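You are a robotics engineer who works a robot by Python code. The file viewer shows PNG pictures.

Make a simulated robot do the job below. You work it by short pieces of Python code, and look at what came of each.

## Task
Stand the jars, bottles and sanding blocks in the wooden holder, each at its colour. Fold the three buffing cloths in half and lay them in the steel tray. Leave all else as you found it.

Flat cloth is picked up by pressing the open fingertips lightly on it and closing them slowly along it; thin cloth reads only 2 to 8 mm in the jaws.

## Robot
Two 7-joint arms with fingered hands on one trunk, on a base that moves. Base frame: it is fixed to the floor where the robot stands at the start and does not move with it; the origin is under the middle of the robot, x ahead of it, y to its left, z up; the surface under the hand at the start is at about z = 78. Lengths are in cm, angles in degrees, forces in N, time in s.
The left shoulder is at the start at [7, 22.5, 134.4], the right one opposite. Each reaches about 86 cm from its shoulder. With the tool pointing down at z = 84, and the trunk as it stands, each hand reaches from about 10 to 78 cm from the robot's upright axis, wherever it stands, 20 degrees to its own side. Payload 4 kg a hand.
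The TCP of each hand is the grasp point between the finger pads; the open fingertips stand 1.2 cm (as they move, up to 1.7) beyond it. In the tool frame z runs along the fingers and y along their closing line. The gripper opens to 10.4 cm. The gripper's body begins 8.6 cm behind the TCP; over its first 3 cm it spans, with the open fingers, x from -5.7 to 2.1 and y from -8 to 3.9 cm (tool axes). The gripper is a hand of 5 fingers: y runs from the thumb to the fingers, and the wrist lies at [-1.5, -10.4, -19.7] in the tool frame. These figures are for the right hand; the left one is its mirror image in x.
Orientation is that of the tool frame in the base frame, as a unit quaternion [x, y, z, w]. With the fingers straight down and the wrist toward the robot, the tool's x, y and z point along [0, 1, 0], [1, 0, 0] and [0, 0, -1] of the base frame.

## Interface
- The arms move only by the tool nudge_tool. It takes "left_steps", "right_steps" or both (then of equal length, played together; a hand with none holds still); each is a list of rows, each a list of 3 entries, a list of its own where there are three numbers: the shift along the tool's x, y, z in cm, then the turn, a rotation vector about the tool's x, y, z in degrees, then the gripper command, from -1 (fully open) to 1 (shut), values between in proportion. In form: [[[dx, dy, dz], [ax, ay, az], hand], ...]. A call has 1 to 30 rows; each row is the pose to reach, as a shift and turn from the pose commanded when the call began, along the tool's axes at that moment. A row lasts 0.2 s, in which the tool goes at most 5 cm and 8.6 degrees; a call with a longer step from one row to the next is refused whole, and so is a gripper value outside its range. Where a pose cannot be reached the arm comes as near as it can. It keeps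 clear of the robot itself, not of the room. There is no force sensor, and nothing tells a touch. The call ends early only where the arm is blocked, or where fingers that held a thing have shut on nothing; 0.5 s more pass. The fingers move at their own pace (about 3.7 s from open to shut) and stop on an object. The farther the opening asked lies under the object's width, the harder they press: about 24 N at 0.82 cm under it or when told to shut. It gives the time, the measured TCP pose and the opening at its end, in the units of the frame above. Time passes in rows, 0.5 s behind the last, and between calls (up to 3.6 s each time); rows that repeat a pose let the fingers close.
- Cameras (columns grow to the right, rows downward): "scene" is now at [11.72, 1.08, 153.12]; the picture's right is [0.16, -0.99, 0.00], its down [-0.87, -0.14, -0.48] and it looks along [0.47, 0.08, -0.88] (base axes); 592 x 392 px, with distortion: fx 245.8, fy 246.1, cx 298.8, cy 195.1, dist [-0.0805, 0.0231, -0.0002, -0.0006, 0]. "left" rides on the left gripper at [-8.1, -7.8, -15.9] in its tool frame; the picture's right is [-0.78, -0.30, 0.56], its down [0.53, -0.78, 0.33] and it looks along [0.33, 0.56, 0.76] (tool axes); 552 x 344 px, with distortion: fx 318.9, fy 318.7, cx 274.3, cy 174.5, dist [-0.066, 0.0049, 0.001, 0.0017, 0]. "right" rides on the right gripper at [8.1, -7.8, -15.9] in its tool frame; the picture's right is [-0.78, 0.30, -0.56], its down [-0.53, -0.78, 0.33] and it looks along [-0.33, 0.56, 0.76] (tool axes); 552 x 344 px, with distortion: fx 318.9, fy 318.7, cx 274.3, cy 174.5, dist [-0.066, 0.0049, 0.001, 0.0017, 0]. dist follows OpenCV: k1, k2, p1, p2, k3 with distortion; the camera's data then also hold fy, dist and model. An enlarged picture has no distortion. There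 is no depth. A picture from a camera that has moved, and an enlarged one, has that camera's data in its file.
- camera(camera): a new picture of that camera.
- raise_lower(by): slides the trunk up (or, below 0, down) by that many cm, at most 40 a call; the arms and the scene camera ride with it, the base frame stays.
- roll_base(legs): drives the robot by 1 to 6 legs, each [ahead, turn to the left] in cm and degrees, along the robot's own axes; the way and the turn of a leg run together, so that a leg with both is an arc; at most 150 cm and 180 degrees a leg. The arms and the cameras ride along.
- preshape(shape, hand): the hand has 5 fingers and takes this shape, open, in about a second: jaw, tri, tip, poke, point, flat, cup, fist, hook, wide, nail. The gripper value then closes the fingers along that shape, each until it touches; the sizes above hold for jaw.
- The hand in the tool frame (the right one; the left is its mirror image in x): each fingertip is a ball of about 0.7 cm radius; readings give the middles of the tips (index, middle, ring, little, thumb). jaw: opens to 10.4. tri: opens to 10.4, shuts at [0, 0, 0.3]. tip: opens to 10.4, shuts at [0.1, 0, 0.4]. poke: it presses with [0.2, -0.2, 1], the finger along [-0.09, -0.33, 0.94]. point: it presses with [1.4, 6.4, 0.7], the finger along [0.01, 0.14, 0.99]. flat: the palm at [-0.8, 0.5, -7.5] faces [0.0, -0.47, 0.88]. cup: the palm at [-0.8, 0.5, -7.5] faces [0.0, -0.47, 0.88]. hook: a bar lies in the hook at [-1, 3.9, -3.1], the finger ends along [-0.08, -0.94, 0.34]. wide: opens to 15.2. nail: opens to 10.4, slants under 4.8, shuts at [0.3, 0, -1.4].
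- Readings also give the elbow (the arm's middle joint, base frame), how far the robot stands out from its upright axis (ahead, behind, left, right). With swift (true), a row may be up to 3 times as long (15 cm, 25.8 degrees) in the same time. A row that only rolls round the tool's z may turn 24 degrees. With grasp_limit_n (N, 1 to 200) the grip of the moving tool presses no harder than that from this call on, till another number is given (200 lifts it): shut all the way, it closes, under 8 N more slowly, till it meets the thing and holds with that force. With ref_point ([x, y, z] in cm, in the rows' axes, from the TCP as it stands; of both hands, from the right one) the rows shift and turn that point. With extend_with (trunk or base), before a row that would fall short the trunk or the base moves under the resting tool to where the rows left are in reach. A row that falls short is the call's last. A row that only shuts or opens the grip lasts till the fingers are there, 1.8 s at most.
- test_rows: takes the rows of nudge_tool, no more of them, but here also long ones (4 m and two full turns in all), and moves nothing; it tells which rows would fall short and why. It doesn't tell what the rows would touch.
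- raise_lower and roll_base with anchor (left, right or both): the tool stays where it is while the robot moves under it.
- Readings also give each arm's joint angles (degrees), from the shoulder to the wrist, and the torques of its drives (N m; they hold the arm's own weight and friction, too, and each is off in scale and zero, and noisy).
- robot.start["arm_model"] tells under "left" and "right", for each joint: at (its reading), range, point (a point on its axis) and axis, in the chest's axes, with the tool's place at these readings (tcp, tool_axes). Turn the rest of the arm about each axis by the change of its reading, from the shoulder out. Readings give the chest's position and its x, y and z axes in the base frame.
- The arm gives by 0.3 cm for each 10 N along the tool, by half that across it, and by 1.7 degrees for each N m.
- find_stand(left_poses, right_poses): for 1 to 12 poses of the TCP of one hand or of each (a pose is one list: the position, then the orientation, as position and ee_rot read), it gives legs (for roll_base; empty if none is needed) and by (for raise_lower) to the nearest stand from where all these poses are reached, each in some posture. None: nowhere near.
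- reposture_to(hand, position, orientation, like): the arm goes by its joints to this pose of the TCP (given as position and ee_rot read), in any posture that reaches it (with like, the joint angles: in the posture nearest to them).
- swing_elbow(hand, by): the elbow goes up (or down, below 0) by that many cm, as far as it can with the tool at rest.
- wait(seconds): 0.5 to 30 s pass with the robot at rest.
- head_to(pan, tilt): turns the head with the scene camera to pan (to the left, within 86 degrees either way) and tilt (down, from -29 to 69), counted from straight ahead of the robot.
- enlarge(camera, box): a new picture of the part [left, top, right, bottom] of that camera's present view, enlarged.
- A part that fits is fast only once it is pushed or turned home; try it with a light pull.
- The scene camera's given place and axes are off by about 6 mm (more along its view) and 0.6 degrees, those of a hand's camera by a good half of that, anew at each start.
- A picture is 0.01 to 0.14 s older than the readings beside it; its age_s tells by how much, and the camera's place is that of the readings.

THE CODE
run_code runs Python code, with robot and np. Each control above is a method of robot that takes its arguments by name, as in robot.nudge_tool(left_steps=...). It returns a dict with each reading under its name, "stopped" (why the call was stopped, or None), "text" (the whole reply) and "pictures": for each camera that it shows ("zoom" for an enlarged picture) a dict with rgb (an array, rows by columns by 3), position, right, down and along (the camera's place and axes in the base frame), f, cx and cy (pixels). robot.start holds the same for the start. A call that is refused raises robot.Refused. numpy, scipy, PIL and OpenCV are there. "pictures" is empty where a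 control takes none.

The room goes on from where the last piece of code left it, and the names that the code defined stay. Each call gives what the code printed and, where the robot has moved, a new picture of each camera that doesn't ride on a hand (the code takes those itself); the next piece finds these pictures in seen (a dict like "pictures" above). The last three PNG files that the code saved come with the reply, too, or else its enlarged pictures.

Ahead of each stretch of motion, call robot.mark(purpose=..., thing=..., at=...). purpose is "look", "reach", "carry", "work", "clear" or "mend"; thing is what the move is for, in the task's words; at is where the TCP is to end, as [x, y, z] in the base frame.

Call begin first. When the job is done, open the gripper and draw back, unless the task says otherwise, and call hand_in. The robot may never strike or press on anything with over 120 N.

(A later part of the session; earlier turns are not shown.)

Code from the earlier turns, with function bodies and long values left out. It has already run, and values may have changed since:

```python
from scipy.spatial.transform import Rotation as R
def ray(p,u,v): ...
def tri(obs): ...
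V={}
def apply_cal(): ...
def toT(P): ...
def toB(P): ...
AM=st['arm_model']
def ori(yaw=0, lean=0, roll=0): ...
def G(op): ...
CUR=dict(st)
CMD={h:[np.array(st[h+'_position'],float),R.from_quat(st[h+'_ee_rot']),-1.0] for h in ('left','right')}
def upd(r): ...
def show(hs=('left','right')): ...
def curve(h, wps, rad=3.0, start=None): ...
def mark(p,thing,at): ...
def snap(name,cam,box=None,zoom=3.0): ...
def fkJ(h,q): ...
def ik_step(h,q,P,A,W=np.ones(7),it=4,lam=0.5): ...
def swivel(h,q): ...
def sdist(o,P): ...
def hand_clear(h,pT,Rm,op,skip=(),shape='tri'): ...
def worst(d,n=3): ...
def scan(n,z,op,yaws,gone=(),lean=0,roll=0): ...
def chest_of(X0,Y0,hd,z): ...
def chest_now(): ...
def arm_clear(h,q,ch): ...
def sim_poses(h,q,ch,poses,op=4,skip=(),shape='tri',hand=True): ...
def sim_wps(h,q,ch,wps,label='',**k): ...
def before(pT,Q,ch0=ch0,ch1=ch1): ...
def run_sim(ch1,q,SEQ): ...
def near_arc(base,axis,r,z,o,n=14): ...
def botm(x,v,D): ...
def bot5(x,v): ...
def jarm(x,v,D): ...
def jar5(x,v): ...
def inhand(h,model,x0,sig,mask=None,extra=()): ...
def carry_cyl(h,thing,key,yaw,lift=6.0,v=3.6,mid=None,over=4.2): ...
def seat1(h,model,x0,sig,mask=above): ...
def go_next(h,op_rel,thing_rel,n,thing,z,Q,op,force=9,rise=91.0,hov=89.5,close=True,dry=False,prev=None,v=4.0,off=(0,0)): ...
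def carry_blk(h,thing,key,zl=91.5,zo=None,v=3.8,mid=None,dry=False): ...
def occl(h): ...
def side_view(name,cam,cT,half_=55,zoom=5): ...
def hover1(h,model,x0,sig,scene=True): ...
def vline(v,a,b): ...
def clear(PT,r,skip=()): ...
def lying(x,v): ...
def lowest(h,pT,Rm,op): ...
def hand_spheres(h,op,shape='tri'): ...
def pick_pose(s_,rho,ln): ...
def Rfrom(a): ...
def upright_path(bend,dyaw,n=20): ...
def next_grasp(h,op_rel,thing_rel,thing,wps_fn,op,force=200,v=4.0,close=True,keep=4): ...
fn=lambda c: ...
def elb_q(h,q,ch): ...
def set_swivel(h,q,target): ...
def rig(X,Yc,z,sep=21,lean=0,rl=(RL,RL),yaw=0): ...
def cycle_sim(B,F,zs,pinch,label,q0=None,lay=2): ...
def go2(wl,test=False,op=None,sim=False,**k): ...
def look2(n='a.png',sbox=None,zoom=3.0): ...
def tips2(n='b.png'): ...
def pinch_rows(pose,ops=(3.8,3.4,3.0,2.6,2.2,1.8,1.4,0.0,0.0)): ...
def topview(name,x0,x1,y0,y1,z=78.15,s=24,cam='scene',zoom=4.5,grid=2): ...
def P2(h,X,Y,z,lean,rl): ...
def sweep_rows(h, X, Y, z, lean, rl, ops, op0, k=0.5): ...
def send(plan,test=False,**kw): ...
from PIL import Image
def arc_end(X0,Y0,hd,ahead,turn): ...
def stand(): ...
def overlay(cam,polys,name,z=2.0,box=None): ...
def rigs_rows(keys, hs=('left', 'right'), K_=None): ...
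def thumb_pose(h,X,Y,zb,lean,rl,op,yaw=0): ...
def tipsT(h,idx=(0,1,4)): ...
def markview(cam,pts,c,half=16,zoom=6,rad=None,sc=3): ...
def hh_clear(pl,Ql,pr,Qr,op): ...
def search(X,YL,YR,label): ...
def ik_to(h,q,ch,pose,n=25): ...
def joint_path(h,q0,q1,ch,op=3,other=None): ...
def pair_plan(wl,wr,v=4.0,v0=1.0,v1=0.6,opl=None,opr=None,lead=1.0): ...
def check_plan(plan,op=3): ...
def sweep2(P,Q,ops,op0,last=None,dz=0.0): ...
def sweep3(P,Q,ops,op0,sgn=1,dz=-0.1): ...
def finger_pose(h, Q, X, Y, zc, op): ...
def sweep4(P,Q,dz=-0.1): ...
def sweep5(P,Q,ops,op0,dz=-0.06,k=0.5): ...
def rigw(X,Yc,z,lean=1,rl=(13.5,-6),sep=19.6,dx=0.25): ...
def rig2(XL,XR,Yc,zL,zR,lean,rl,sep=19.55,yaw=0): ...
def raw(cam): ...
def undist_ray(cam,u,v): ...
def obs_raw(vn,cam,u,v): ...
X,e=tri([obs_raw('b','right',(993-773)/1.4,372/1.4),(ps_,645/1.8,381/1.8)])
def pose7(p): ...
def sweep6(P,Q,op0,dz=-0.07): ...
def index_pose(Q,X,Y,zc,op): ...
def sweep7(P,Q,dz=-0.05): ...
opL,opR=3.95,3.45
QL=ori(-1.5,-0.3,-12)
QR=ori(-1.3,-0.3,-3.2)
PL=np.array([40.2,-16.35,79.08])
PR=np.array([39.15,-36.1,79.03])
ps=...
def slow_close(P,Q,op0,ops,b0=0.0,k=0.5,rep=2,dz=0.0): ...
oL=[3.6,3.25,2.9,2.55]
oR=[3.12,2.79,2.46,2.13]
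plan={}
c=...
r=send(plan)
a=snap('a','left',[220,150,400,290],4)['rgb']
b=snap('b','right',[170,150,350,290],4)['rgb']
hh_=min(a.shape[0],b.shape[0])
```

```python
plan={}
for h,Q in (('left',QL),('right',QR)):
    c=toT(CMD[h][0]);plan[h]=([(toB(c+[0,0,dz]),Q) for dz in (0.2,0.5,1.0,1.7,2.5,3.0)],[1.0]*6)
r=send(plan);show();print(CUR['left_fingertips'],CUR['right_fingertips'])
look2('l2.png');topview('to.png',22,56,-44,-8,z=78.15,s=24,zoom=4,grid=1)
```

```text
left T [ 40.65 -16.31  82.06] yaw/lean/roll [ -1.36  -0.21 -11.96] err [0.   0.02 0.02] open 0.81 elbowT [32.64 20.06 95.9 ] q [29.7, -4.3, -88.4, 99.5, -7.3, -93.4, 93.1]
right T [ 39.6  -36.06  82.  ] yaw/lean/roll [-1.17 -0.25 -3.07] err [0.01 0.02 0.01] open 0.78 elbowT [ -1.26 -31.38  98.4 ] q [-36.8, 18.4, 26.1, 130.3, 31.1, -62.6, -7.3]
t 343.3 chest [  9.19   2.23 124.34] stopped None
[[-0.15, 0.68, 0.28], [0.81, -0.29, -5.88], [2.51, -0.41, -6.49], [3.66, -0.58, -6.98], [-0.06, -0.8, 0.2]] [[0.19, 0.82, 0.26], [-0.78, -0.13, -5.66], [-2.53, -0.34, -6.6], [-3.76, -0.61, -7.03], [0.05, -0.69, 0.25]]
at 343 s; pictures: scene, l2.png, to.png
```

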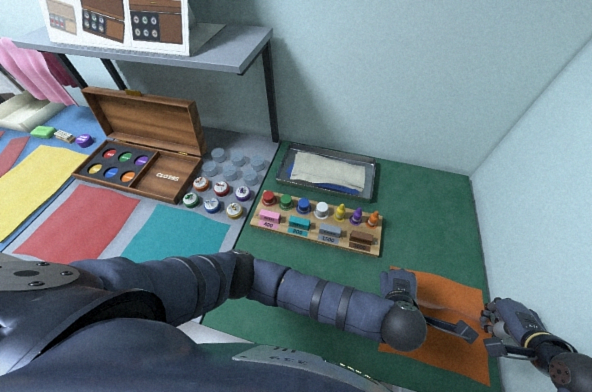

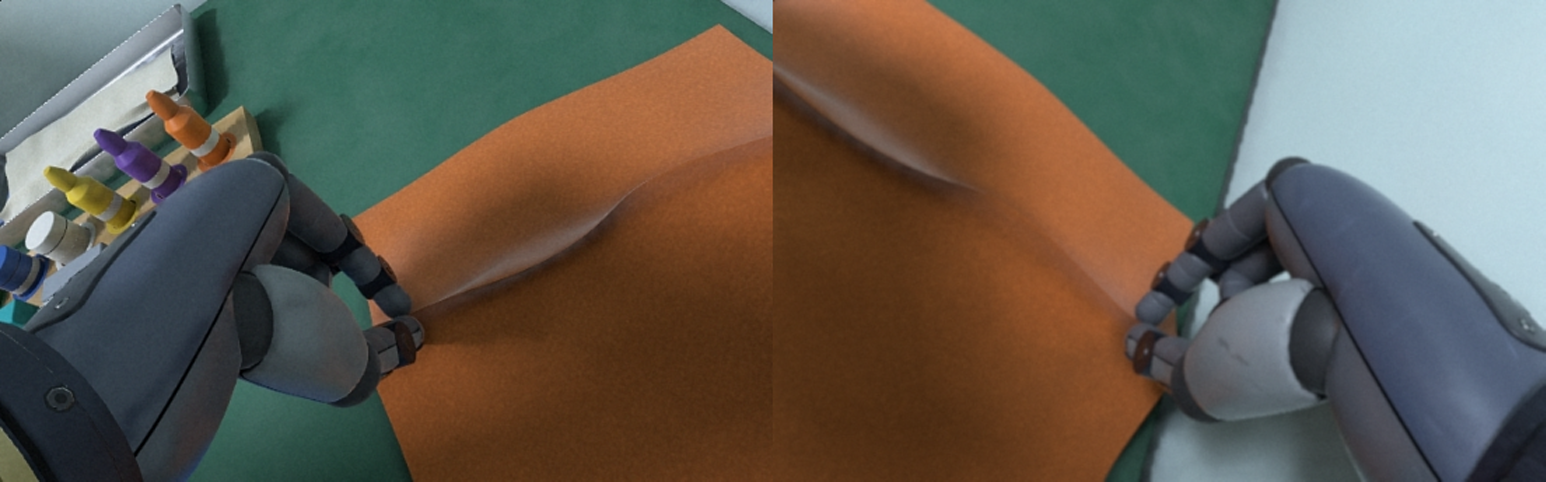

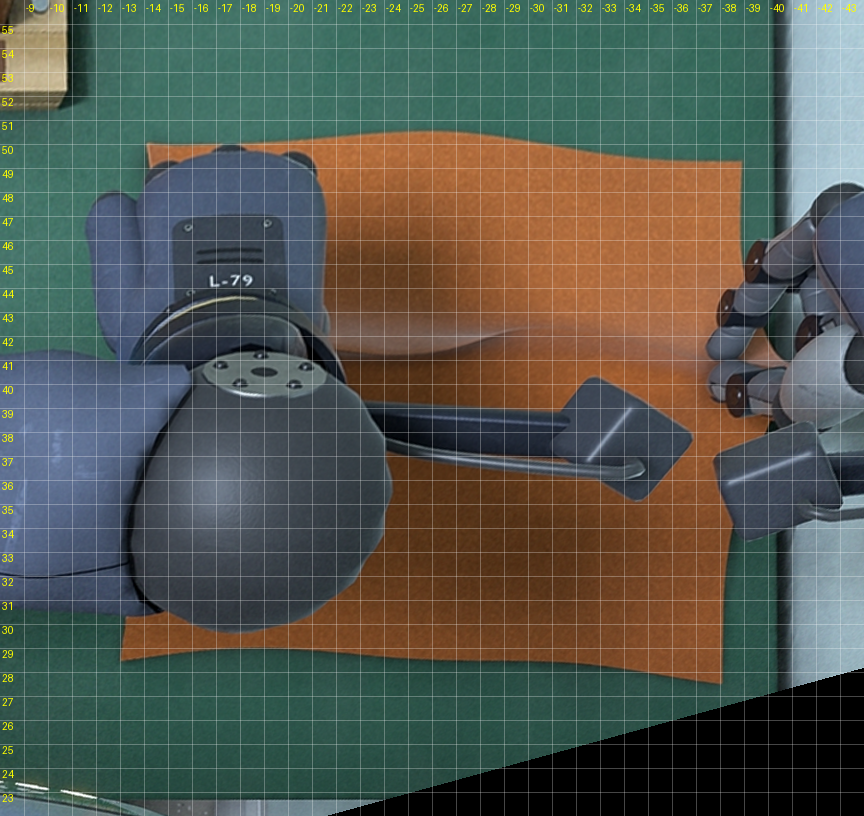

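```python
def rigo(X,Yc,z,lean=0,rl=(12,-3),sep=19.68,yaw=0):
    d=np.array([-np.sin(np.radians(yaw)),np.cos(np.radians(yaw)),0])*sep/2
    return {'left':(np.array([X,Yc,z])+d,ori(yaw*0.45,lean,-rl[0])),'right':(np.array([X,Yc,z])-d,ori(yaw*0.45,lean,rl[1]))}
Wu=[rigo(42.5,-26.0,87.5,yaw=-2.5),rigo(50,-25.5,94.5,yaw=-1),rigo(60,-25,96.5)]
Wc=[rigo(70,-23,96.8,5),rigo(80,3,96.6,17,(8,3)),rigo(84.7,9.0,96.0,20,(7,4.5))]
ch=chest_now()
for h in ('left','right'):
    q=sim_wps(h,np.array(CUR[h+'_joint angles']),ch,[w[h] for w in Wu],h+' lift',op=0.5)
    q=sim_wps(h,q,ch,[w[h] for w in Wc],'carry',op=0.5)
print([round(hh_clear(*w['left'],*w['right'],1),1) for w in Wu+Wc])
r=go2(Wu,test=True,v=2.4)
```

```text
left lift      elbow [ 42.  18. 104.] sw 42 reach 48.5 err 0.0 q [ 50.  -8. -64.  89.  12. -93.  73.] | arm:table 11.2 arm:blk_pink 17.1 | holder 9.6 bot_orange 10.4
carry          elbow [ 42.  38. 108.] sw 57 reach 53.6 err 0.0 q [ 55.  27. -53.  74.  21. -49.  49.] | arm:shelf 2.5 arm:blk_pink 18.2 | shelf 2.6 bwall 5.7
right lift     elbow [ 24. -40.  99.] sw 33 reach 37.7 err 0.0 q [ 14.  35.   5. 115.  32. -91.   8.] | arm:rwall -3.3 arm:table 12.2 | rwall 1.4 holder 25.6
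carry          elbow [ 41. -16. 103.] sw 14 reach 56.5 err 0.0 q [ 46.  -6. -25.  64.  -9. -56.  32.] | arm:rwall -3.1 arm:table 14.0 | rwall 2.5 bwall 5.7
[np.float64(-0.1), np.float64(-0.1), np.float64(-0.2), np.float64(-0.3), np.float64(-0.6), np.float64(-0.6)]
14 rows: ['every row is in reach']
at 343 s; pictures: scene
```

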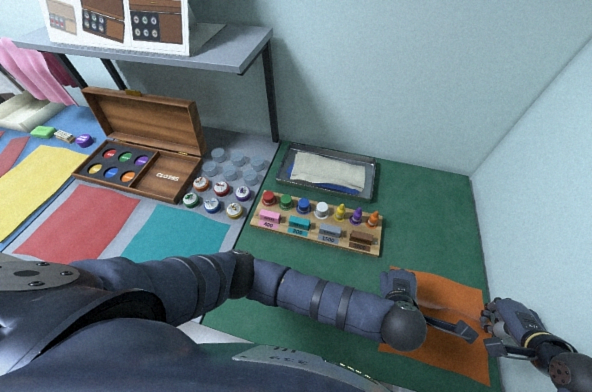

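```python
q0=np.array(CUR['right_joint angles']);print(swivel('right',q0),elb_q('right',q0,ch).round(1))
def trace(h,q,wps,n=9):
    P,A,_,_=fkJ(h,q);s=[ch[1].apply(P)+ch[0],ch[1]*R.from_matrix(A)];at,L=curve(h,wps,start=s);out=[]
    for i,u in enumerate(np.linspace(0,1,4*n+1)):
        p,Q=at(u);q=ik_step(h,q,ch[1].inv().apply(p-ch[0]),(ch[1].inv()*Q).as_matrix(),it=4)
        if i%4==0: d,e,dd=arm_clear(h,q,ch);out.append((toT(p).round().tolist(),e.round().tolist(),round(d['rwall'],1),round(q[1]),round(q[3])))
    return q,out
Wu=[rigo(43.5,-25.6,86.5,yaw=-2.5),rigo(52,-24.6,93.5,yaw=-1),rigo(61,-24.3,96.5)]
for sw in (None,42,36,30):
    q=q0 if sw is None else set_swivel('right',q0,sw)
    print('swivel',sw);
    for o in trace('right',q,[w['right'] for w in Wu],7)[1]: print('   ',o)
```

```text
46.37885449654253 [ -1.3 -31.4  98.4]
swivel None
    ([40.0, -36.0, 82.0], [-1.0, -31.0, 98.0], np.float64(1.5), 18, 130)
    ([42.0, -36.0, 85.0], [1.0, -33.0, 97.0], np.float64(1.9), 21, 133)
    ([45.0, -35.0, 88.0], [5.0, -35.0, 97.0], np.float64(1.8), 24, 133)
    ([48.0, -35.0, 90.0], [9.0, -36.0, 96.0], np.float64(0.3), 27, 132)
    ([50.0, -35.0, 92.0], [14.0, -37.0, 96.0], np.float64(-1.0), 30, 130)
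    ([54.0, -34.0, 94.0], [18.0, -38.0, 97.0], np.float64(-1.7), 32, 126)
    ([57.0, -34.0, 95.0], [22.0, -38.0, 97.0], np.float64(-1.9), 32, 120)
    ([61.0, -34.0, 96.0], [26.0, -38.0, 98.0], np.float64(-1.7), 32, 114)
swivel 42
    ([40.0, -36.0, 82.0], [-1.0, -30.0, 97.0], np.float64(1.5), 15, 130)
    ([42.0, -36.0, 85.0], [2.0, -31.0, 96.0], np.float64(1.9), 18, 133)
    ([45.0, -35.0, 88.0], [6.0, -33.0, 96.0], np.float64(2.3), 21, 133)
    ([48.0, -35.0, 90.0], [10.0, -34.0, 95.0], np.float64(2.1), 24, 132)
    ([50.0, -35.0, 92.0], [14.0, -36.0, 95.0], np.float64(0.8), 27, 130)
    ([54.0, -34.0, 94.0], [18.0, -36.0, 96.0], np.float64(-0.0), 28, 126)
    ([57.0, -34.0, 95.0], [22.0, -37.0, 96.0], np.float64(-0.3), 29, 120)
    ([61.0, -34.0, 96.0], [26.0, -37.0, 97.0], np.float64(-0.2), 29, 114)
swivel 36
    ([40.0, -36.0, 82.0], [0.0, -27.0, 96.0], np.float64(1.5), 10, 130)
    ([42.0, -36.0, 85.0], [3.0, -29.0, 95.0], np.float64(1.9), 13, 133)
    ([45.0, -35.0, 88.0], [7.0, -30.0, 94.0], np.float64(2.3), 16, 133)
    ([48.0, -35.0, 90.0], [11.0, -32.0, 94.0], np.float64(2.6), 19, 132)
    ([50.0, -35.0, 92.0], [15.0, -33.0, 94.0], np.float64(2.8), 22, 130)
    ([54.0, -34.0, 94.0], [19.0, -34.0, 94.0], np.float64(2.4), 23, 126)
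    ([57.0, -34.0, 95.0], [23.0, -34.0, 95.0], np.float64(2.1), 24, 120)
    ([61.0, -34.0, 96.0], [27.0, -34.0, 96.0], np.float64(2.0), 24, 114)
swivel 30
    ([40.0, -36.0, 82.0], [1.0, -25.0, 95.0], np.float64(1.5), 6, 130)
    ([42.0, -36.0, 85.0], [4.0, -26.0, 94.0], np.float64(1.9), 8, 133)
    ([45.0, -35.0, 88.0], [8.0, -28.0, 93.0], np.float64(2.3), 11, 133)
    ([48.0, -35.0, 90.0], [12.0, -29.0, 93.0], np.float64(2.6), 14, 132)
    ([50.0, -35.0, 92.0], [16.0, -31.0, 93.0], np.float64(2.8), 17, 130)
    ([54.0, -34.0, 94.0], [20.0, -32.0, 94.0], np.float64(3.0), 19, 126)
    ([57.0, -34.0, 95.0], [24.0, -32.0, 94.0], np.float64(3.1), 20, 120)
    ([61.0, -34.0, 96.0], [27.0, -32.0, 96.0], np.float64(3.2), 20, 114)
at 343 s; pictures: none, as the robot has not moved
```

```python
show()
```

```text
left T [ 40.65 -16.31  82.06] yaw/lean/roll [ -1.36  -0.21 -11.96] err [0.   0.02 0.02] open 0.81 elbowT [32.64 20.06 95.9 ] q [29.7, -4.3, -88.4, 99.5, -7.3, -93.4, 93.1]
right T [ 39.6  -36.06  82.  ] yaw/lean/roll [-1.17 -0.25 -3.07] err [0.01 0.02 0.01] open 0.78 elbowT [ -1.26 -31.38  98.4 ] q [-36.8, 18.4, 26.1, 130.3, 31.1, -62.6, -7.3]
t 343.3 chest [  9.19   2.23 124.34] stopped None
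at 343 s; pictures: none, as the robot has not moved
```

```python
ch=chest_now()
q0=np.array(CUR['right_joint angles'])
Wu=[rigo(43.5,-25.6,86.5,yaw=-2.5),rigo(52,-24.6,93.5,yaw=-1),rigo(61,-24.3,96.5)]
print(swivel('right',q0))
```

```text
46.37885449654253
at 343 s; pictures: none, as the robot has not moved
```

```python
for sw in [46,40,36,32,28,24]:
    q=set_swivel('right',q0,sw)
    d,e,dd=arm_clear('right',q,ch)
    qq,out=trace('right',q,[w['right'] for w in Wu])
    print(sw,q.round(),e.round(1),{k:round(v,1) for k,v in d.items() if v<10})
    print('   ',[(o[1],o[2]) for o in out])
print(AM['right']['range'])
```

```text
46 [-37.  18.  26. 130.  31. -63.  -7.] [ -1.3 -31.4  98.4] {'rwall': np.float64(1.5)}
    [([-1.0, -31.0, 98.0], np.float64(1.5)), ([1.0, -33.0, 98.0], np.float64(1.8)), ([3.0, -34.0, 97.0], np.float64(2.1)), ([6.0, -35.0, 96.0], np.float64(1.3)), ([10.0, -36.0, 96.0], np.float64(0.1)), ([13.0, -37.0, 96.0], np.float64(-0.9)), ([16.0, -38.0, 96.0], np.float64(-1.5)), ([20.0, -38.0, 97.0], np.float64(-1.8)), ([23.0, -38.0, 97.0], np.float64(-1.9)), ([26.0, -38.0, 98.0], np.float64(-1.7))]
40 [-34.  13.  28. 130.  31. -66. -13.] [ -0.6 -28.8  97. ] {'rwall': np.float64(1.5)}
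    [([-1.0, -29.0, 97.0], np.float64(1.5)), ([2.0, -30.0, 96.0], np.float64(1.8)), ([4.0, -31.0, 95.0], np.float64(2.1)), ([7.0, -32.0, 95.0], np.float64(2.4)), ([11.0, -34.0, 95.0], np.float64(2.6)), ([14.0, -35.0, 95.0], np.float64(1.8)), ([17.0, -35.0, 95.0], np.float64(1.0)), ([20.0, -36.0, 95.0], np.float64(0.7)), ([23.0, -36.0, 96.0], np.float64(0.5)), ([26.0, -36.0, 97.0], np.float64(0.6))]
36 [-32.  10.  30. 130.  31. -68. -16.] [  0.1 -27.1  96.1] {'rwall': np.float64(1.5)}
    [([0.0, -27.0, 96.0], np.float64(1.5)), ([2.0, -28.0, 95.0], np.float64(1.8)), ([5.0, -29.0, 95.0], np.float64(2.1)), ([8.0, -31.0, 94.0], np.float64(2.4)), ([11.0, -32.0, 94.0], np.float64(2.6)), ([14.0, -33.0, 94.0], np.float64(2.8)), ([18.0, -34.0, 94.0], np.float64(2.7)), ([21.0, -34.0, 95.0], np.float64(2.2)), ([24.0, -34.0, 95.0], np.float64(2.0)), ([27.0, -34.0, 96.0], np.float64(2.0))]
32 [-31.   7.  32. 130.  31. -70. -20.] [  0.8 -25.4  95.4] {'rwall': np.float64(1.5)}
    [([1.0, -25.0, 95.0], np.float64(1.5)), ([3.0, -27.0, 95.0], np.float64(1.8)), ([6.0, -28.0, 94.0], np.float64(2.1)), ([9.0, -29.0, 93.0], np.float64(2.4)), ([12.0, -30.0, 93.0], np.float64(2.6)), ([15.0, -31.0, 93.0], np.float64(2.8)), ([18.0, -32.0, 94.0], np.float64(3.0)), ([22.0, -33.0, 94.0], np.float64(3.1)), ([24.0, -33.0, 95.0], np.float64(3.1)), ([27.0, -33.0, 96.0], np.float64(3.2))]
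28 [-29.   4.  33. 130.  31. -71. -23.] [  1.7 -23.8  94.7] {'rwall': np.float64(1.5)}
    [([2.0, -24.0, 95.0], np.float64(1.5)), ([4.0, -25.0, 94.0], np.float64(1.8)), ([6.0, -26.0, 93.0], np.float64(2.1)), ([9.0, -27.0, 93.0], np.float64(2.4)), ([13.0, -29.0, 93.0], np.float64(2.6)), ([16.0, -30.0, 93.0], np.float64(2.8)), ([19.0, -30.0, 93.0], np.float64(3.0)), ([22.0, -31.0, 94.0], np.float64(3.1)), ([25.0, -31.0, 94.0], np.float64(3.1)), ([28.0, -31.0, 95.0], np.float64(3.2))]
24 [-27.   1.  35. 130.  30. -73. -27.] [  2.6 -22.2  94.2] {'rwall': np.float64(1.5), 'table': np.float64(9.5)}
    [([3.0, -22.0, 94.0], np.float64(1.5)), ([5.0, -23.0, 93.0], np.float64(1.8)), ([7.0, -25.0, 93.0], np.float64(2.1)), ([10.0, -26.0, 92.0], np.float64(2.4)), ([13.0, -27.0, 92.0], np.float64(2.6)), ([17.0, -28.0, 92.0], np.float64(2.8)), ([20.0, -29.0, 93.0], np.float64(3.0)), ([23.0, -29.0, 93.0], np.float64(3.1)), ([26.0, -30.0, 94.0], np.float64(3.1)), ([28.0, -30.0, 95.0], np.float64(3.2))]
[[-66.0, 170.0], [-23.0, 147.0], [-147.0, 147.0], [2.0, 144.0], [-164.0, 164.0], [-115.0, 115.0], [-172.0, 172.0]]
at 343 s; pictures: none, as the robot has not moved
```

```python
mark('carry','orange buffing cloth',[39.6,-36.06,82.0])
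r=robot.swing_elbow(hand='right',by=-3);upd(r);print(r['text'][:400]);show()
q0=np.array(CUR['right_joint angles']);ch=chest_now()
print(swivel('right',q0))
qq,out=trace('right',q0,[w['right'] for w in Wu]);print([(o[1],round(float(o[2]),1)) for o in out])
```

```text
clock: 344.3
left_position: [42.92, -8.77, 82.03]
left_ee_rot: [0.646, 0.756, -0.069, 0.078]
left_opening: 0.81
left_shape: tip
left_fingertips: [[-0.15, 0.68, 0.28], [0.81, -0.29, -5.88], [2.51, -0.41, -6.49], [3.66, -0.58, -6.98], [-0.06, -0.8, 0.2]]
left_joint angles: [29.7, -4.3, -88.4, 99.5, -7.3, -93.4, 93.1]
left_joint torques: [8.47, -6.43, 4.58, 6.49, -0.78, 0.27, -0.18]
left_elbow: [28.5
left T [ 40.65 -16.34  82.03] yaw/lean/roll [ -1.36  -0.21 -11.96] err [-0.   -0.01 -0.01] open 0.81 elbowT [32.64 20.06 95.9 ] q [29.7, -4.3, -88.4, 99.5, -7.3, -93.4, 93.1]
right T [ 39.61 -36.09  81.97] yaw/lean/roll [-1.17 -0.25 -3.07] err [ 0.02 -0.01 -0.02] open 0.78 elbowT [  0.86 -25.37  95.4 ] q [-30.5, 7.3, 31.6, 130.2, 30.9, -69.6, -19.9]
t 344.3 chest [  9.18   2.19 124.32] stopped None
31.99048102821647
[([1.0, -25.0, 95.0], 1.5), ([3.0, -27.0, 95.0], 1.8), ([6.0, -28.0, 94.0], 2.1), ([9.0, -29.0, 93.0], 2.4), ([12.0, -30.0, 93.0], 2.6), ([15.0, -31.0, 93.0], 2.8), ([18.0, -32.0, 94.0], 3.0), ([22.0, -33.0, 94.0], 3.1), ([24.0, -33.0, 95.0], 3.1), ([27.0, -33.0, 96.0], 3.2)]
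at 344 s; pictures: scene
```

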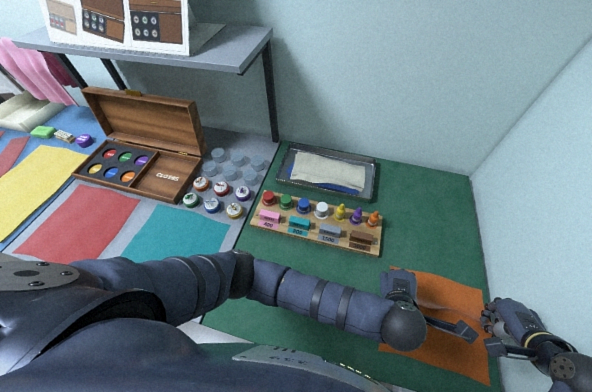

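```python
r=go2(Wu,test=True,sim=True,v=2.2)
print(r['text'][:1500])
```

```text
right          elbow [ 27. -33.  96.] sw 17 reach 38.3 err 0.0 q [ 18.  22.  11. 114.  22. -97.  -4.] | arm:rwall 1.5 arm:table 8.3 | rwall 1.3 holder 24.9
left           elbow [ 42.  19. 105.] sw 43 reach 48.7 err 0.0 q [ 51.  -6. -64.  88.  13. -92.  73.] | arm:table 11.2 arm:blk_pink 16.9 | holder 8.9 bot_orange 9.4
15 rows: ['every row is in reach']
every row is in reach
left fingertips at the last pose, as now bent (base frame): [[63.3, -3.3, 96.3], [61.9, -1.3, 102.1], [61.5, 0.4, 102.4], [61.1, 1.7, 102.6], [61.8, -3.5, 96.3]]
right fingertips at the last pose, as now bent (base frame): [[66.9, -22.2, 96.2], [66.0, -23.1, 102.3], [66.1, -24.8, 103.2], [66.1, -25.9, 103.7], [65.4, -22.6, 96.3]]
at 344 s; pictures: scene
```

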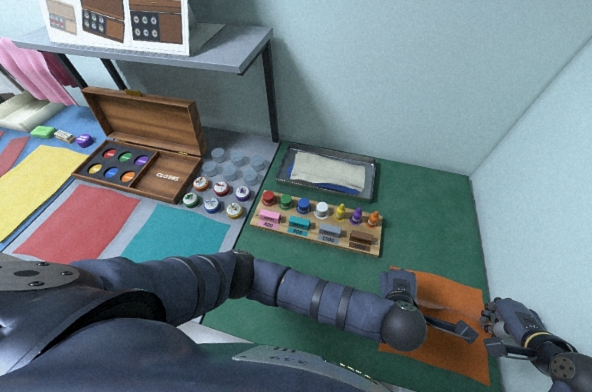

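```python
mark('work','orange buffing cloth',[52,-34.4,93.8])
Wu1=[rigo(43.5,-25.6,86.5,yaw=-2.5),rigo(52,-24.6,94.0,yaw=-1)]
r=go2(Wu1,v=2.2);show()
from PIL import Image
for c in ('left','right'):
    p=robot.camera(camera=c)['pictures'][c];Image.fromarray(p['rgb']).resize((1104,688)).save(c+'.png')
```

```text
left T [ 52.19 -14.71  93.98] yaw/lean/roll [ -0.39  -0.13 -11.8 ] err [ 0.02  0.06 -0.02] open 0.81 elbowT [ 45.3   21.51 108.7 ] q [61.4, -1.7, -85.8, 101.2, 24.3, -94.1, 98.7]
right T [ 51.86 -34.42  93.97] yaw/lean/roll [-0.69 -0.26 -3.07] err [ 0.03  0.02 -0.03] open 0.78 elbowT [ 17.55 -33.6   94.1 ] q [-0.4, 22.6, 19.5, 129.3, 26.9, -95.9, -1.8]
t 346.9 chest [  9.23   2.22 124.3 ] stopped None
at 347 s; pictures: scene, left.png, right.png
```

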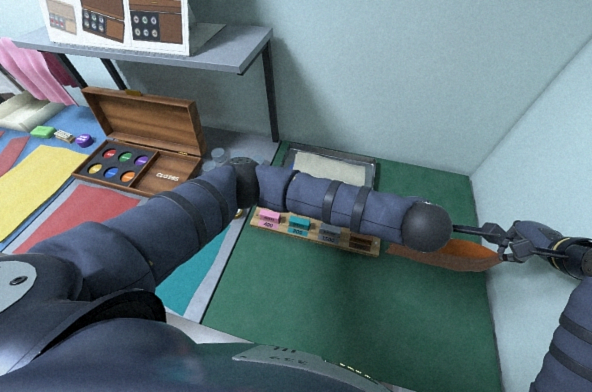

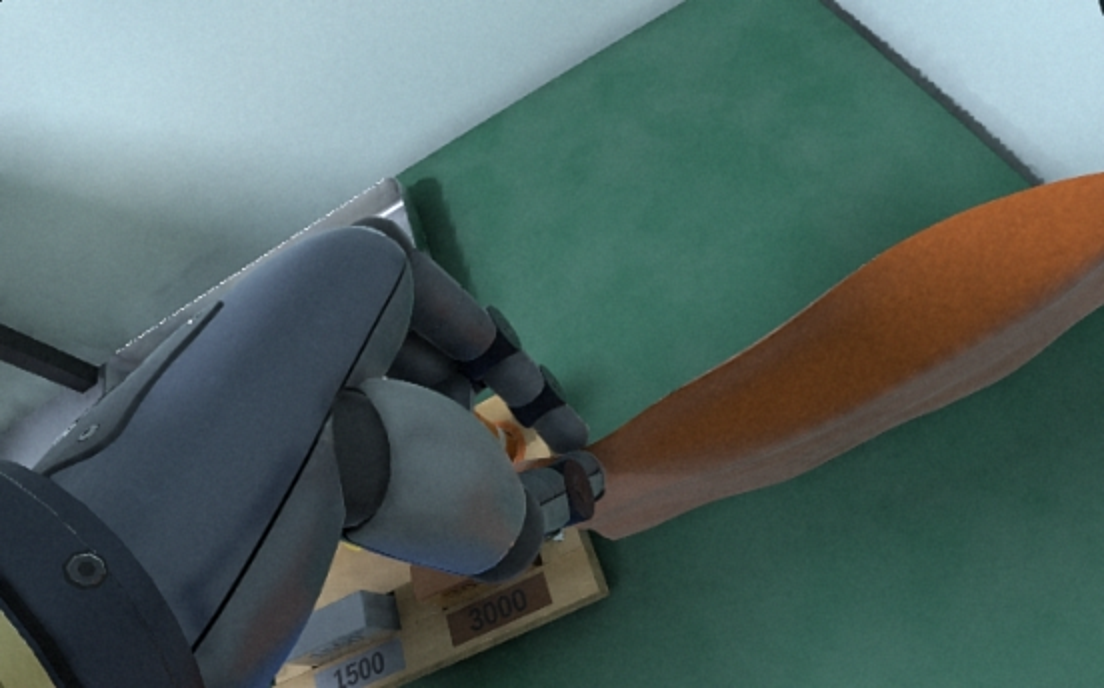

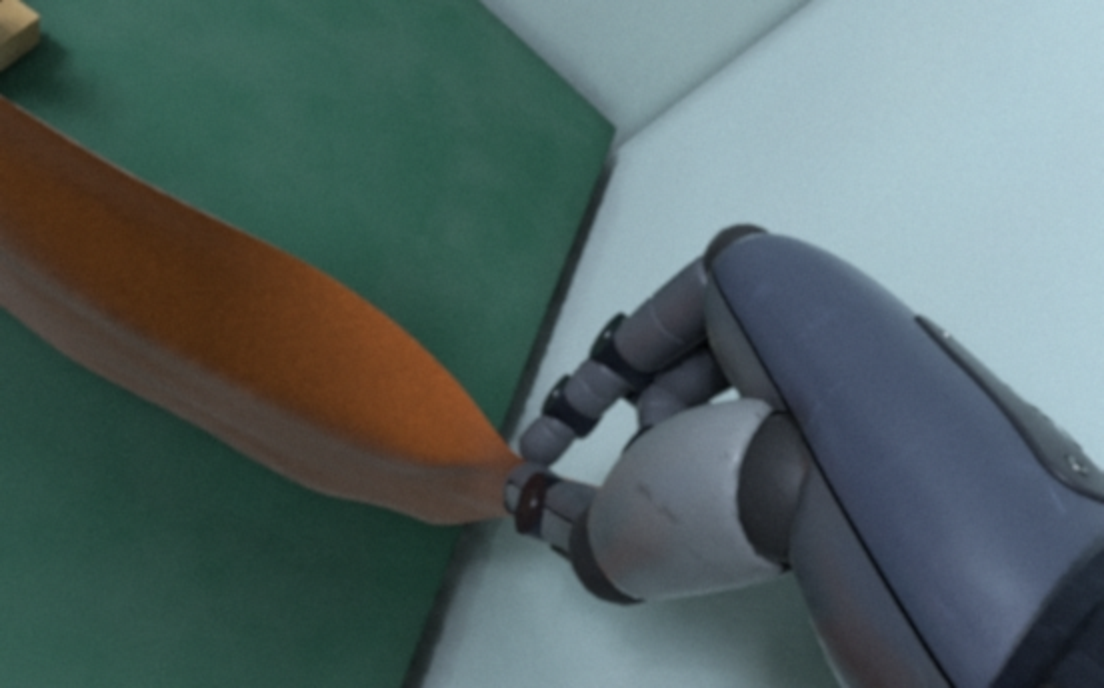

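```python
p=robot.enlarge(camera='scene',box=[370,200,530,306])['pictures']['zoom'];Image.fromarray(p['rgb']).save('z.png')
print(p['rgb'].shape)
Wc=[rigo(61,-24.3,96.5),rigo(70,-23,96.8,5),rigo(80,3,96.6,17,(8,3)),rigo(84.7,9.0,96.0,20,(7,4.5))]
r=go2(Wc,test=True,sim=True,v=3)
ch=chest_now();qq,out=trace('right',np.array(CUR['right_joint angles']),[w['right'] for w in Wc]);print([(o[0],o[1],round(float(o[2]),1)) for o in out])
qq,out=trace('left',np.array(CUR['left_joint angles']),[w['left'] for w in Wc]);print([(o[0],o[1]) for o in out])
```

```text
(393, 592, 3)
right          elbow [ 40. -14. 103.] sw 5 reach 56.4 err 0.0 q [ 44. -11. -17.  64. -13. -55.  26.] | arm:rwall 2.1 arm:table 9.4 | rwall 3.0 bwall 5.6
left           elbow [ 43.  41. 114.] sw 80 reach 53.5 err 0.0 q [ 69.  33. -79.  74.  27. -43.  67.] | arm:shelf 1.7 arm:bwall 19.5 | shelf 2.6 bwall 5.6
23 rows: ['every row is in reach']
[([52.0, -34.0, 94.0], [18.0, -34.0, 94.0], 2.7), ([58.0, -34.0, 96.0], [24.0, -34.0, 95.0], 2.1), ([64.0, -34.0, 97.0], [28.0, -34.0, 97.0], 2.6), ([69.0, -32.0, 97.0], [32.0, -32.0, 98.0], 4.0), ([72.0, -27.0, 97.0], [33.0, -29.0, 98.0], 7.0), ([74.0, -22.0, 97.0], [35.0, -26.0, 98.0], 10.1), ([76.0, -16.0, 97.0], [36.0, -23.0, 98.0], 13.4), ([78.0, -11.0, 97.0], [37.0, -20.0, 98.0], 15.5), ([81.0, -6.0, 96.0], [38.0, -17.0, 100.0], 15.5), ([85.0, -1.0, 96.0], [40.0, -14.0, 103.0], 15.5)]
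[([52.0, -15.0, 94.0], [45.0, 21.0, 109.0]), ([58.0, -15.0, 96.0], [46.0, 22.0, 111.0]), ([64.0, -14.0, 97.0], [47.0, 22.0, 112.0]), ([69.0, -13.0, 97.0], [47.0, 22.0, 113.0]), ([72.0, -8.0, 97.0], [47.0, 26.0, 113.0]), ([74.0, -2.0, 97.0], [47.0, 30.0, 113.0]), ([76.0, 3.0, 97.0], [46.0, 34.0, 113.0]), ([78.0, 9.0, 97.0], [45.0, 38.0, 114.0]), ([81.0, 14.0, 96.0], [44.0, 40.0, 114.0]), ([85.0, 19.0, 96.0], [43.0, 41.0, 114.0])]
at 348 s; pictures: scene, z.png
```

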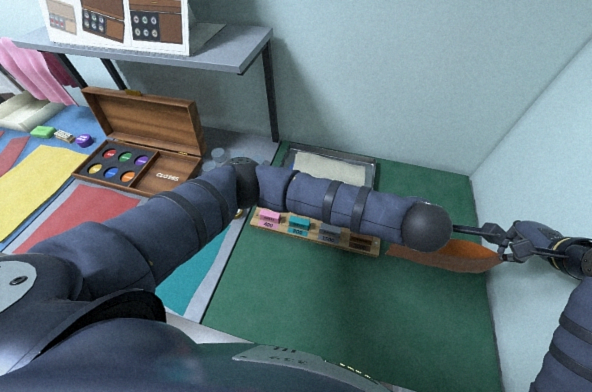

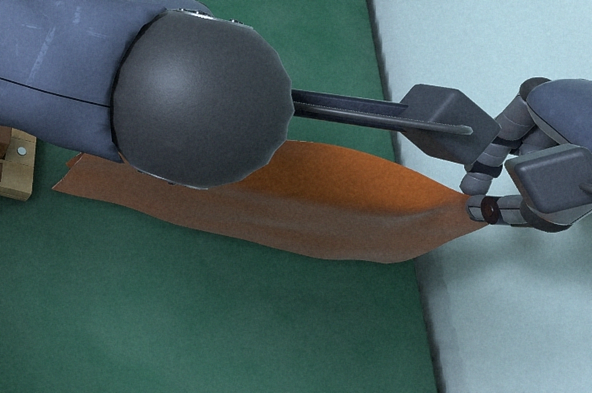

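```python
ch=chest_now()
for lean,rl in [(20,(7,4.5)),(20,(5,6.5)),(22,(5,6.5))]:
    W=[rigo(61,-24.3,96.5),rigo(70,-23,96.8,5),rigo(80,3,96.6,17,(7,4)),rigo(84.7,9.0,96.0,lean,rl)]
    qq,out=trace('left',np.array(CUR['left_joint angles']),[w['left'] for w in W])
    w=W[-1]
    print(lean,rl,'hh',round(hh_clear(w['left'][0],w['left'][1],w['right'][0],w['right'][1],0.8),2),{k:round(float(v),1) for k,v in hand_clear('left',w['left'][0],w['left'][1],0.8,(),'tri').items() if v<8},{k:round(float(v),1) for k,v in hand_clear('right',w['right'][0],w['right'][1],0.8,(),'tri').items() if v<8})
    for sw in [40,60,80,95]:
        q=set_swivel('left',qq,sw);d,e,dd=arm_clear('left',q,ch);print('  ',sw,e.round(),round(d['shelf'],1))
```

```text
20 (7, 4.5) hh -0.61 {'bwall': 5.6, 'shelf': 2.6} {'bwall': 5.6}
   40 [ 41.  35. 104.] 2.6
   60 [ 42.  39. 109.] 2.4
   80 [ 43.  41. 114.] 1.6
   95 [ 45.  41. 119.] 1.4
20 (5, 6.5) hh -0.62 {'bwall': 5.6, 'shelf': 3.1} {'bwall': 5.6}
   40 [ 41.  35. 104.] 3.1
   60 [ 42.  38. 109.] 2.6
   80 [ 44.  40. 114.] 1.9
   95 [ 45.  41. 119.] 1.6
22 (5, 6.5) hh -0.72 {'bwall': 5.8, 'shelf': 3.4} {'bwall': 5.8}
   40 [ 40.  35. 104.] 3.4
   60 [ 42.  39. 108.] 3.1
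   80 [ 43.  41. 114.] 2.3
   95 [ 45.  41. 118.] 2.0
at 348 s; pictures: none, as the robot has not moved
```

```python
Wc=[rigo(61,-24.3,96.5),rigo(70,-23,96.8,5),rigo(80,3,96.6,17,(7,4)),rigo(84.3,9.0,96.0,20,(6,5.6))]
r=go2(Wc,test=True,v=3)
if 'every row is in reach' in r['text']:
    mark('carry','orange buffing cloth',[84.3,-0.8,96.0])
    r=go2(Wc,v=3);show()
    for c in ('left','right'):
        p=robot.camera(camera=c)['pictures'][c];Image.fromarray(p['rgb']).resize((1104,688)).save(c+'.png')
    p=robot.enlarge(camera='scene',box=[260,90,420,196])['pictures']['zoom'];Image.fromarray(p['rgb']).resize((1184,786)).save('z.png')
```

```text
23 rows: ['every row is in reach']
left T [84.26 18.89 96.03] yaw/lean/roll [-0.03 20.01 -6.04] err [-0.04  0.05  0.03] open 0.81 elbowT [ 43.37  40.98 114.3 ] q [68.8, 33.4, -79.2, 75.4, 25.9, -44.4, 67.7]
right T [84.24 -0.72 95.95] yaw/lean/roll [ 0.06 19.95  5.27] err [-0.06  0.12 -0.05] open 0.78 elbowT [ 42.25 -20.22 104.3 ] q [50.0, 1.6, -39.2, 65.5, -0.8, -56.8, 43.6]
t 353.4 chest [  9.2    2.24 124.32] stopped None
at 354 s; pictures: scene, left.png, right.png, z.png
```

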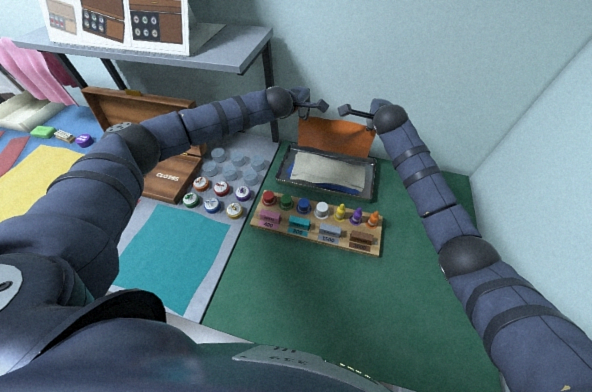

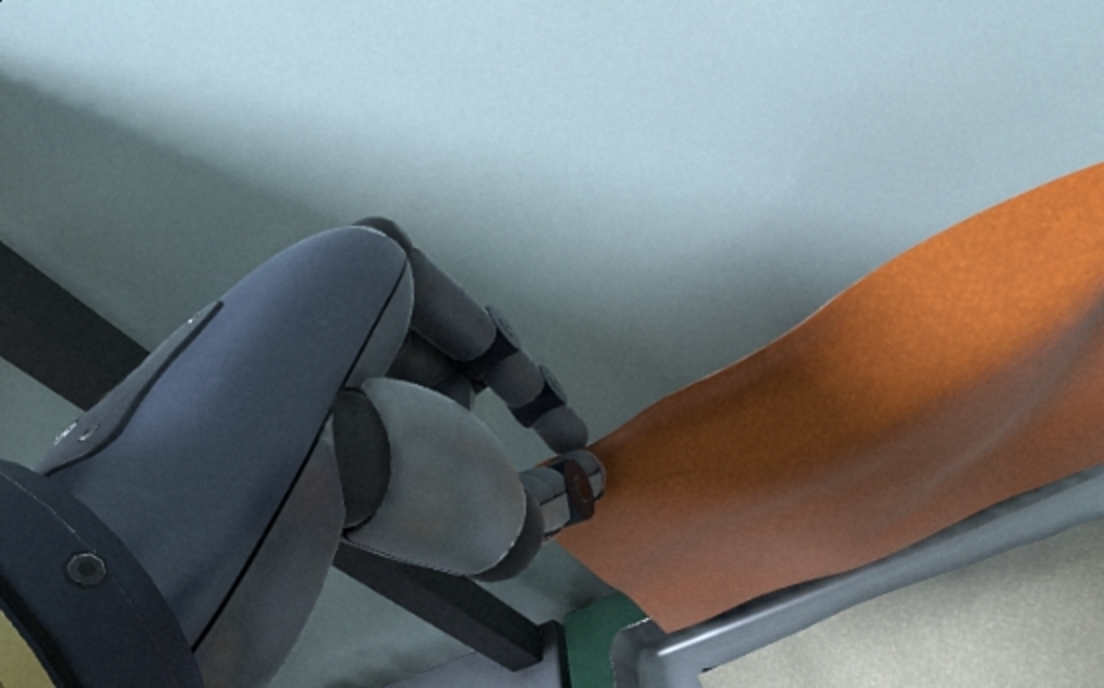

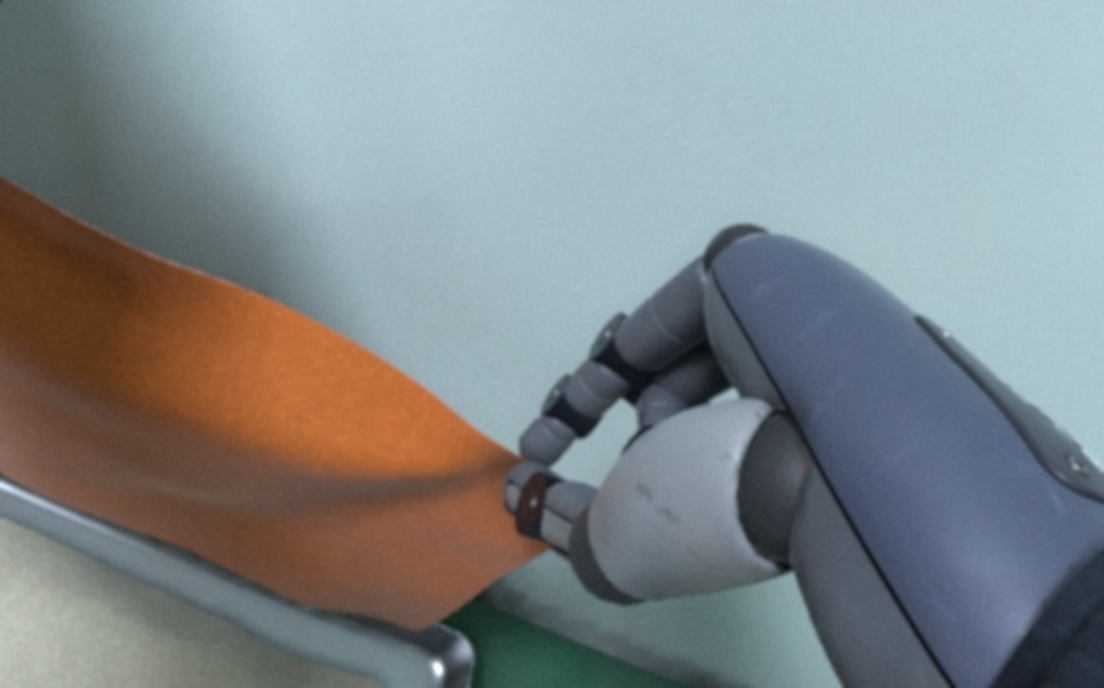

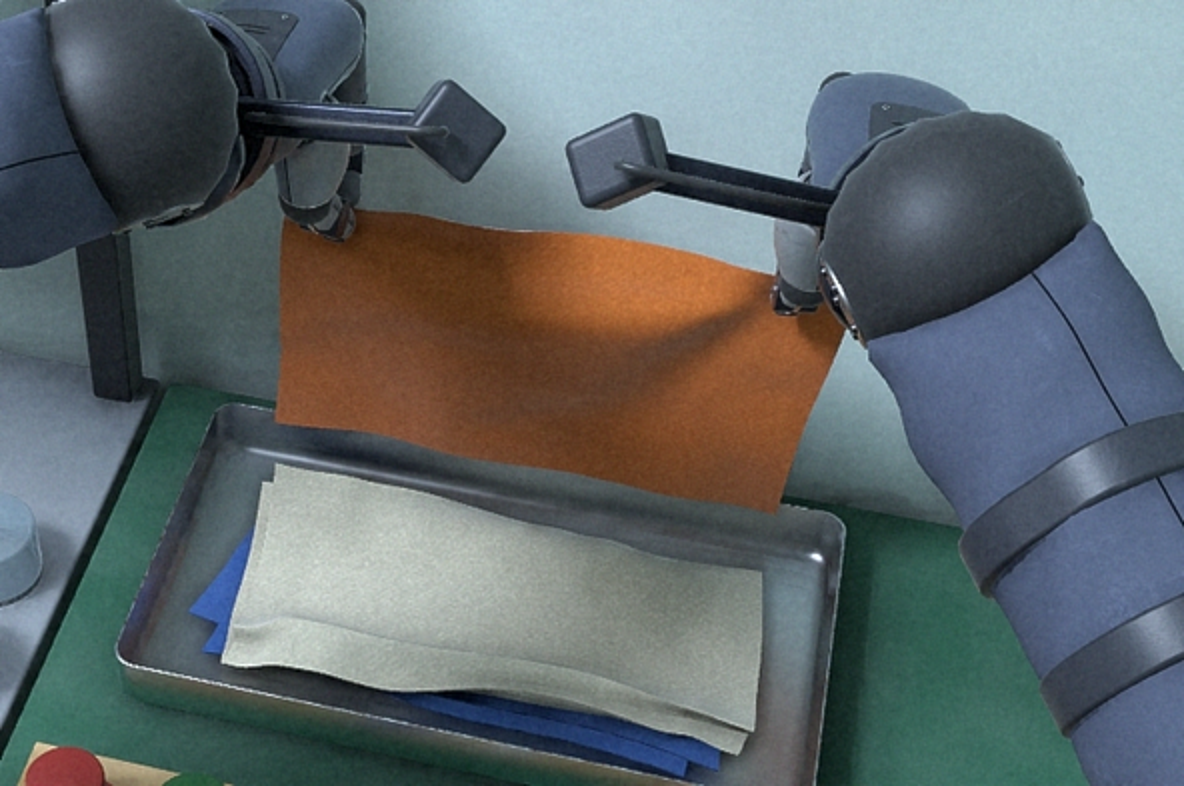

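```python
V['o_s']=robot.enlarge(camera='scene',box=[260,90,420,196])['pictures']['zoom']
V['o_l']=robot.camera(camera='left')['pictures']['left'];V['o_r']=robot.camera(camera='right')['pictures']['right']
apply_cal()
ps=V['o_s']
X,e=tri([(ps,275/2,421/2),obs_raw('o_l','left',667/2,633/2)]);print('left corner',toT(X),e)
X,e=tri([(ps,777/2,513/2),obs_raw('o_r','right',425/2,630/2)]);print('right corner',toT(X),e)
# white corners for reference
X,e=tri([(ps,275/2,465/2),obs_raw('o_l','left',712/2,668/2)]);print('white far-left',toT(X),e)
def onX(p,u,v,x):
    o,d=ray(p,u,v);o=toT(o);d=toT(d);return o+d*(x-o[0])/d[0]
for x in (83,84,85):
    print(x,[onX(ps,u/2,v/2,x).round(1) for u,v in [(275,421),(370,430),(470,458),(600,476),(680,500),(777,513),(283,220),(845,330)]])
```

```text
Traceback (most recent call last):
  File "code188", line 3, in <module>
    apply_cal()
    ~~~~~~~~~^^
  File "code9", line 10, in apply_cal
    p,Rm=posed(v,CAL[v['cam']]+v.get('own',np.zeros(6))); v.update(position=p,right=Rm[:,0],down=Rm[:,1],along=Rm[:,2])
                     ~^^^^^^^
KeyError: 'cam'
at 355 s; pictures: 1688_zoom.png
```

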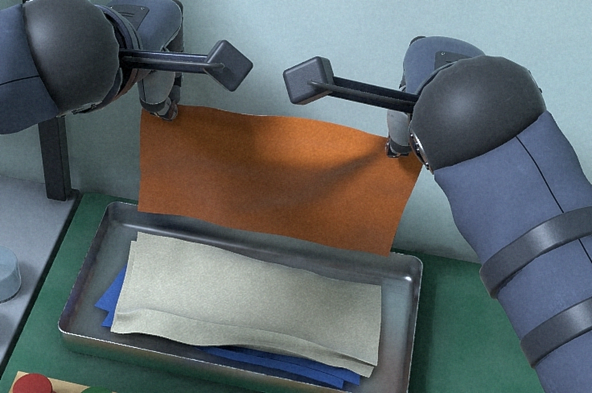

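```python
for k in ('o_s','o_l','o_r'): V.pop(k)
```

```text
at 355 s; pictures: none, as the robot has not moved
```

```python
a=snap('o_s','scene',[270,100,400,205],zoom=6);Image.fromarray(a['rgb']).save('z.png');print(a['rgb'].shape)
snap('o_l','left',zoom=1.5);snap('o_r','right',zoom=1.5)
Image.fromarray(a['rgb']).save('z.png')
```

```text
(644, 799, 3)
at 355 s; pictures: z.png
```

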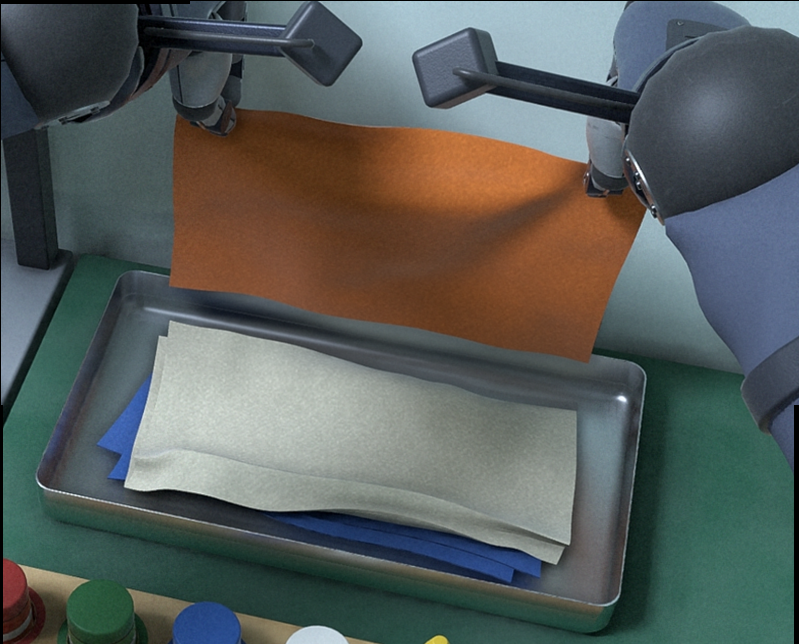

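```python
ps=V['o_s']
X,e=tri([(ps,170,286),obs_raw('o_l','left',667/2,633/2)]);print('left corner',toT(X),e)
X,e=tri([(ps,588,361),obs_raw('o_r','right',425/2,630/2)]);print('right corner',toT(X),e)
X,e=tri([(ps,169,321),obs_raw('o_l','left',712/2,668/2)]);print('white far-left',toT(X),e)
def onX(p,u,v,x):
    o,d=ray(p,u,v);o=toT(o);d=toT(d);return o+d*(x-o[0])/d[0]
for x in (83,84,85):
    print(x,[onX(ps,u,v,x).round(1).tolist() for u,v in [(170,286),(250,292),(340,318),(440,331),(510,351),(588,361),(176,117),(643,210)]])
```

```text
left corner [85.21 22.11 81.51] [0.06, 0.06]
right corner [85.63 -3.22 81.61] [0.31, 0.31]
white far-left [83.79 21.4  79.86] [0.36, 0.36]
83 [[83.0, 21.4, 83.7], [83.0, 16.6, 84.4], [83.0, 11.3, 83.7], [83.0, 5.6, 84.1], [83.0, 1.6, 83.6], [83.0, -2.7, 83.9], [83.0, 21.0, 95.6], [83.0, -3.0, 94.8]]
84 [[84.0, 21.7, 82.7], [84.0, 16.9, 83.4], [84.0, 11.4, 82.7], [84.0, 5.6, 83.1], [84.0, 1.5, 82.6], [84.0, -2.8, 83.0], [84.0, 21.2, 94.8], [84.0, -3.1, 94.0]]
85 [[85.0, 22.0, 81.7], [85.0, 17.1, 82.4], [85.0, 11.6, 81.7], [85.0, 5.7, 82.1], [85.0, 1.5, 81.6], [85.0, -2.9, 82.0], [85.0, 21.5, 94.0], [85.0, -3.3, 93.1]]
at 355 s; pictures: none, as the robot has not moved
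```

```python
Wd=[rigo(83.3,9.1,93.6,20,(6.3,5.3)),rigo(82.8,9.1,91.6,20,(6.6,5.0))]
r=go2(Wd,test=True,sim=True,v=1.4)
if 'every row is in reach' in r['text']:
    mark('carry','orange buffing cloth',[82.8,-0.7,91.6])
    r=go2(Wd,v=1.4,v0=0.7,v1=0.6);show()
    a=snap('o_s','scene',[270,100,400,205],zoom=6)
    for c in ('left','right'):
        p=robot.camera(camera=c)['pictures'][c];Image.fromarray(p['rgb']).resize((1104,688)).save(c+'.png')
    Image.fromarray(a['rgb']).save('z.png')
```

```text
right          elbow [ 41. -21. 102.] sw 31 reach 56.0 err 0.0 q [ 45.   2. -40.  66.  -4. -53.  46.] | arm:bot_orange 13.1 arm:bot_purple 13.9 | bwall 6.1 tray 10.0
left           elbow [ 42.  41. 112.] sw 80 reach 53.1 err 0.0 q [ 64.  34. -79.  75.  20. -42.  72.] | arm:shelf 2.1 arm:jar_green 18.7 | shelf 2.9 bwall 6.1
5 rows: ['every row is in reach']
left T [82.76 19.06 91.61] yaw/lean/roll [ 0.12 20.13 -6.58] err [-0.04  0.12  0.01] open 0.81 elbowT [ 42.19  41.19 111.8 ] q [63.1, 33.8, -78.2, 75.8, 19.2, -42.1, 72.1]
right T [82.77 -0.61 91.56] yaw/lean/roll [ 0.06 19.95  5.27] err [-0.03  0.13 -0.04] open 0.78 elbowT [ 40.49 -20.41 102.1 ] q [45.1, 2.0, -39.9, 65.8, -4.5, -53.2, 46.1]
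t 356.5 chest [  9.22   2.25 124.32] stopped None
at 357 s; pictures: scene, left.png, right.png, z.png
```

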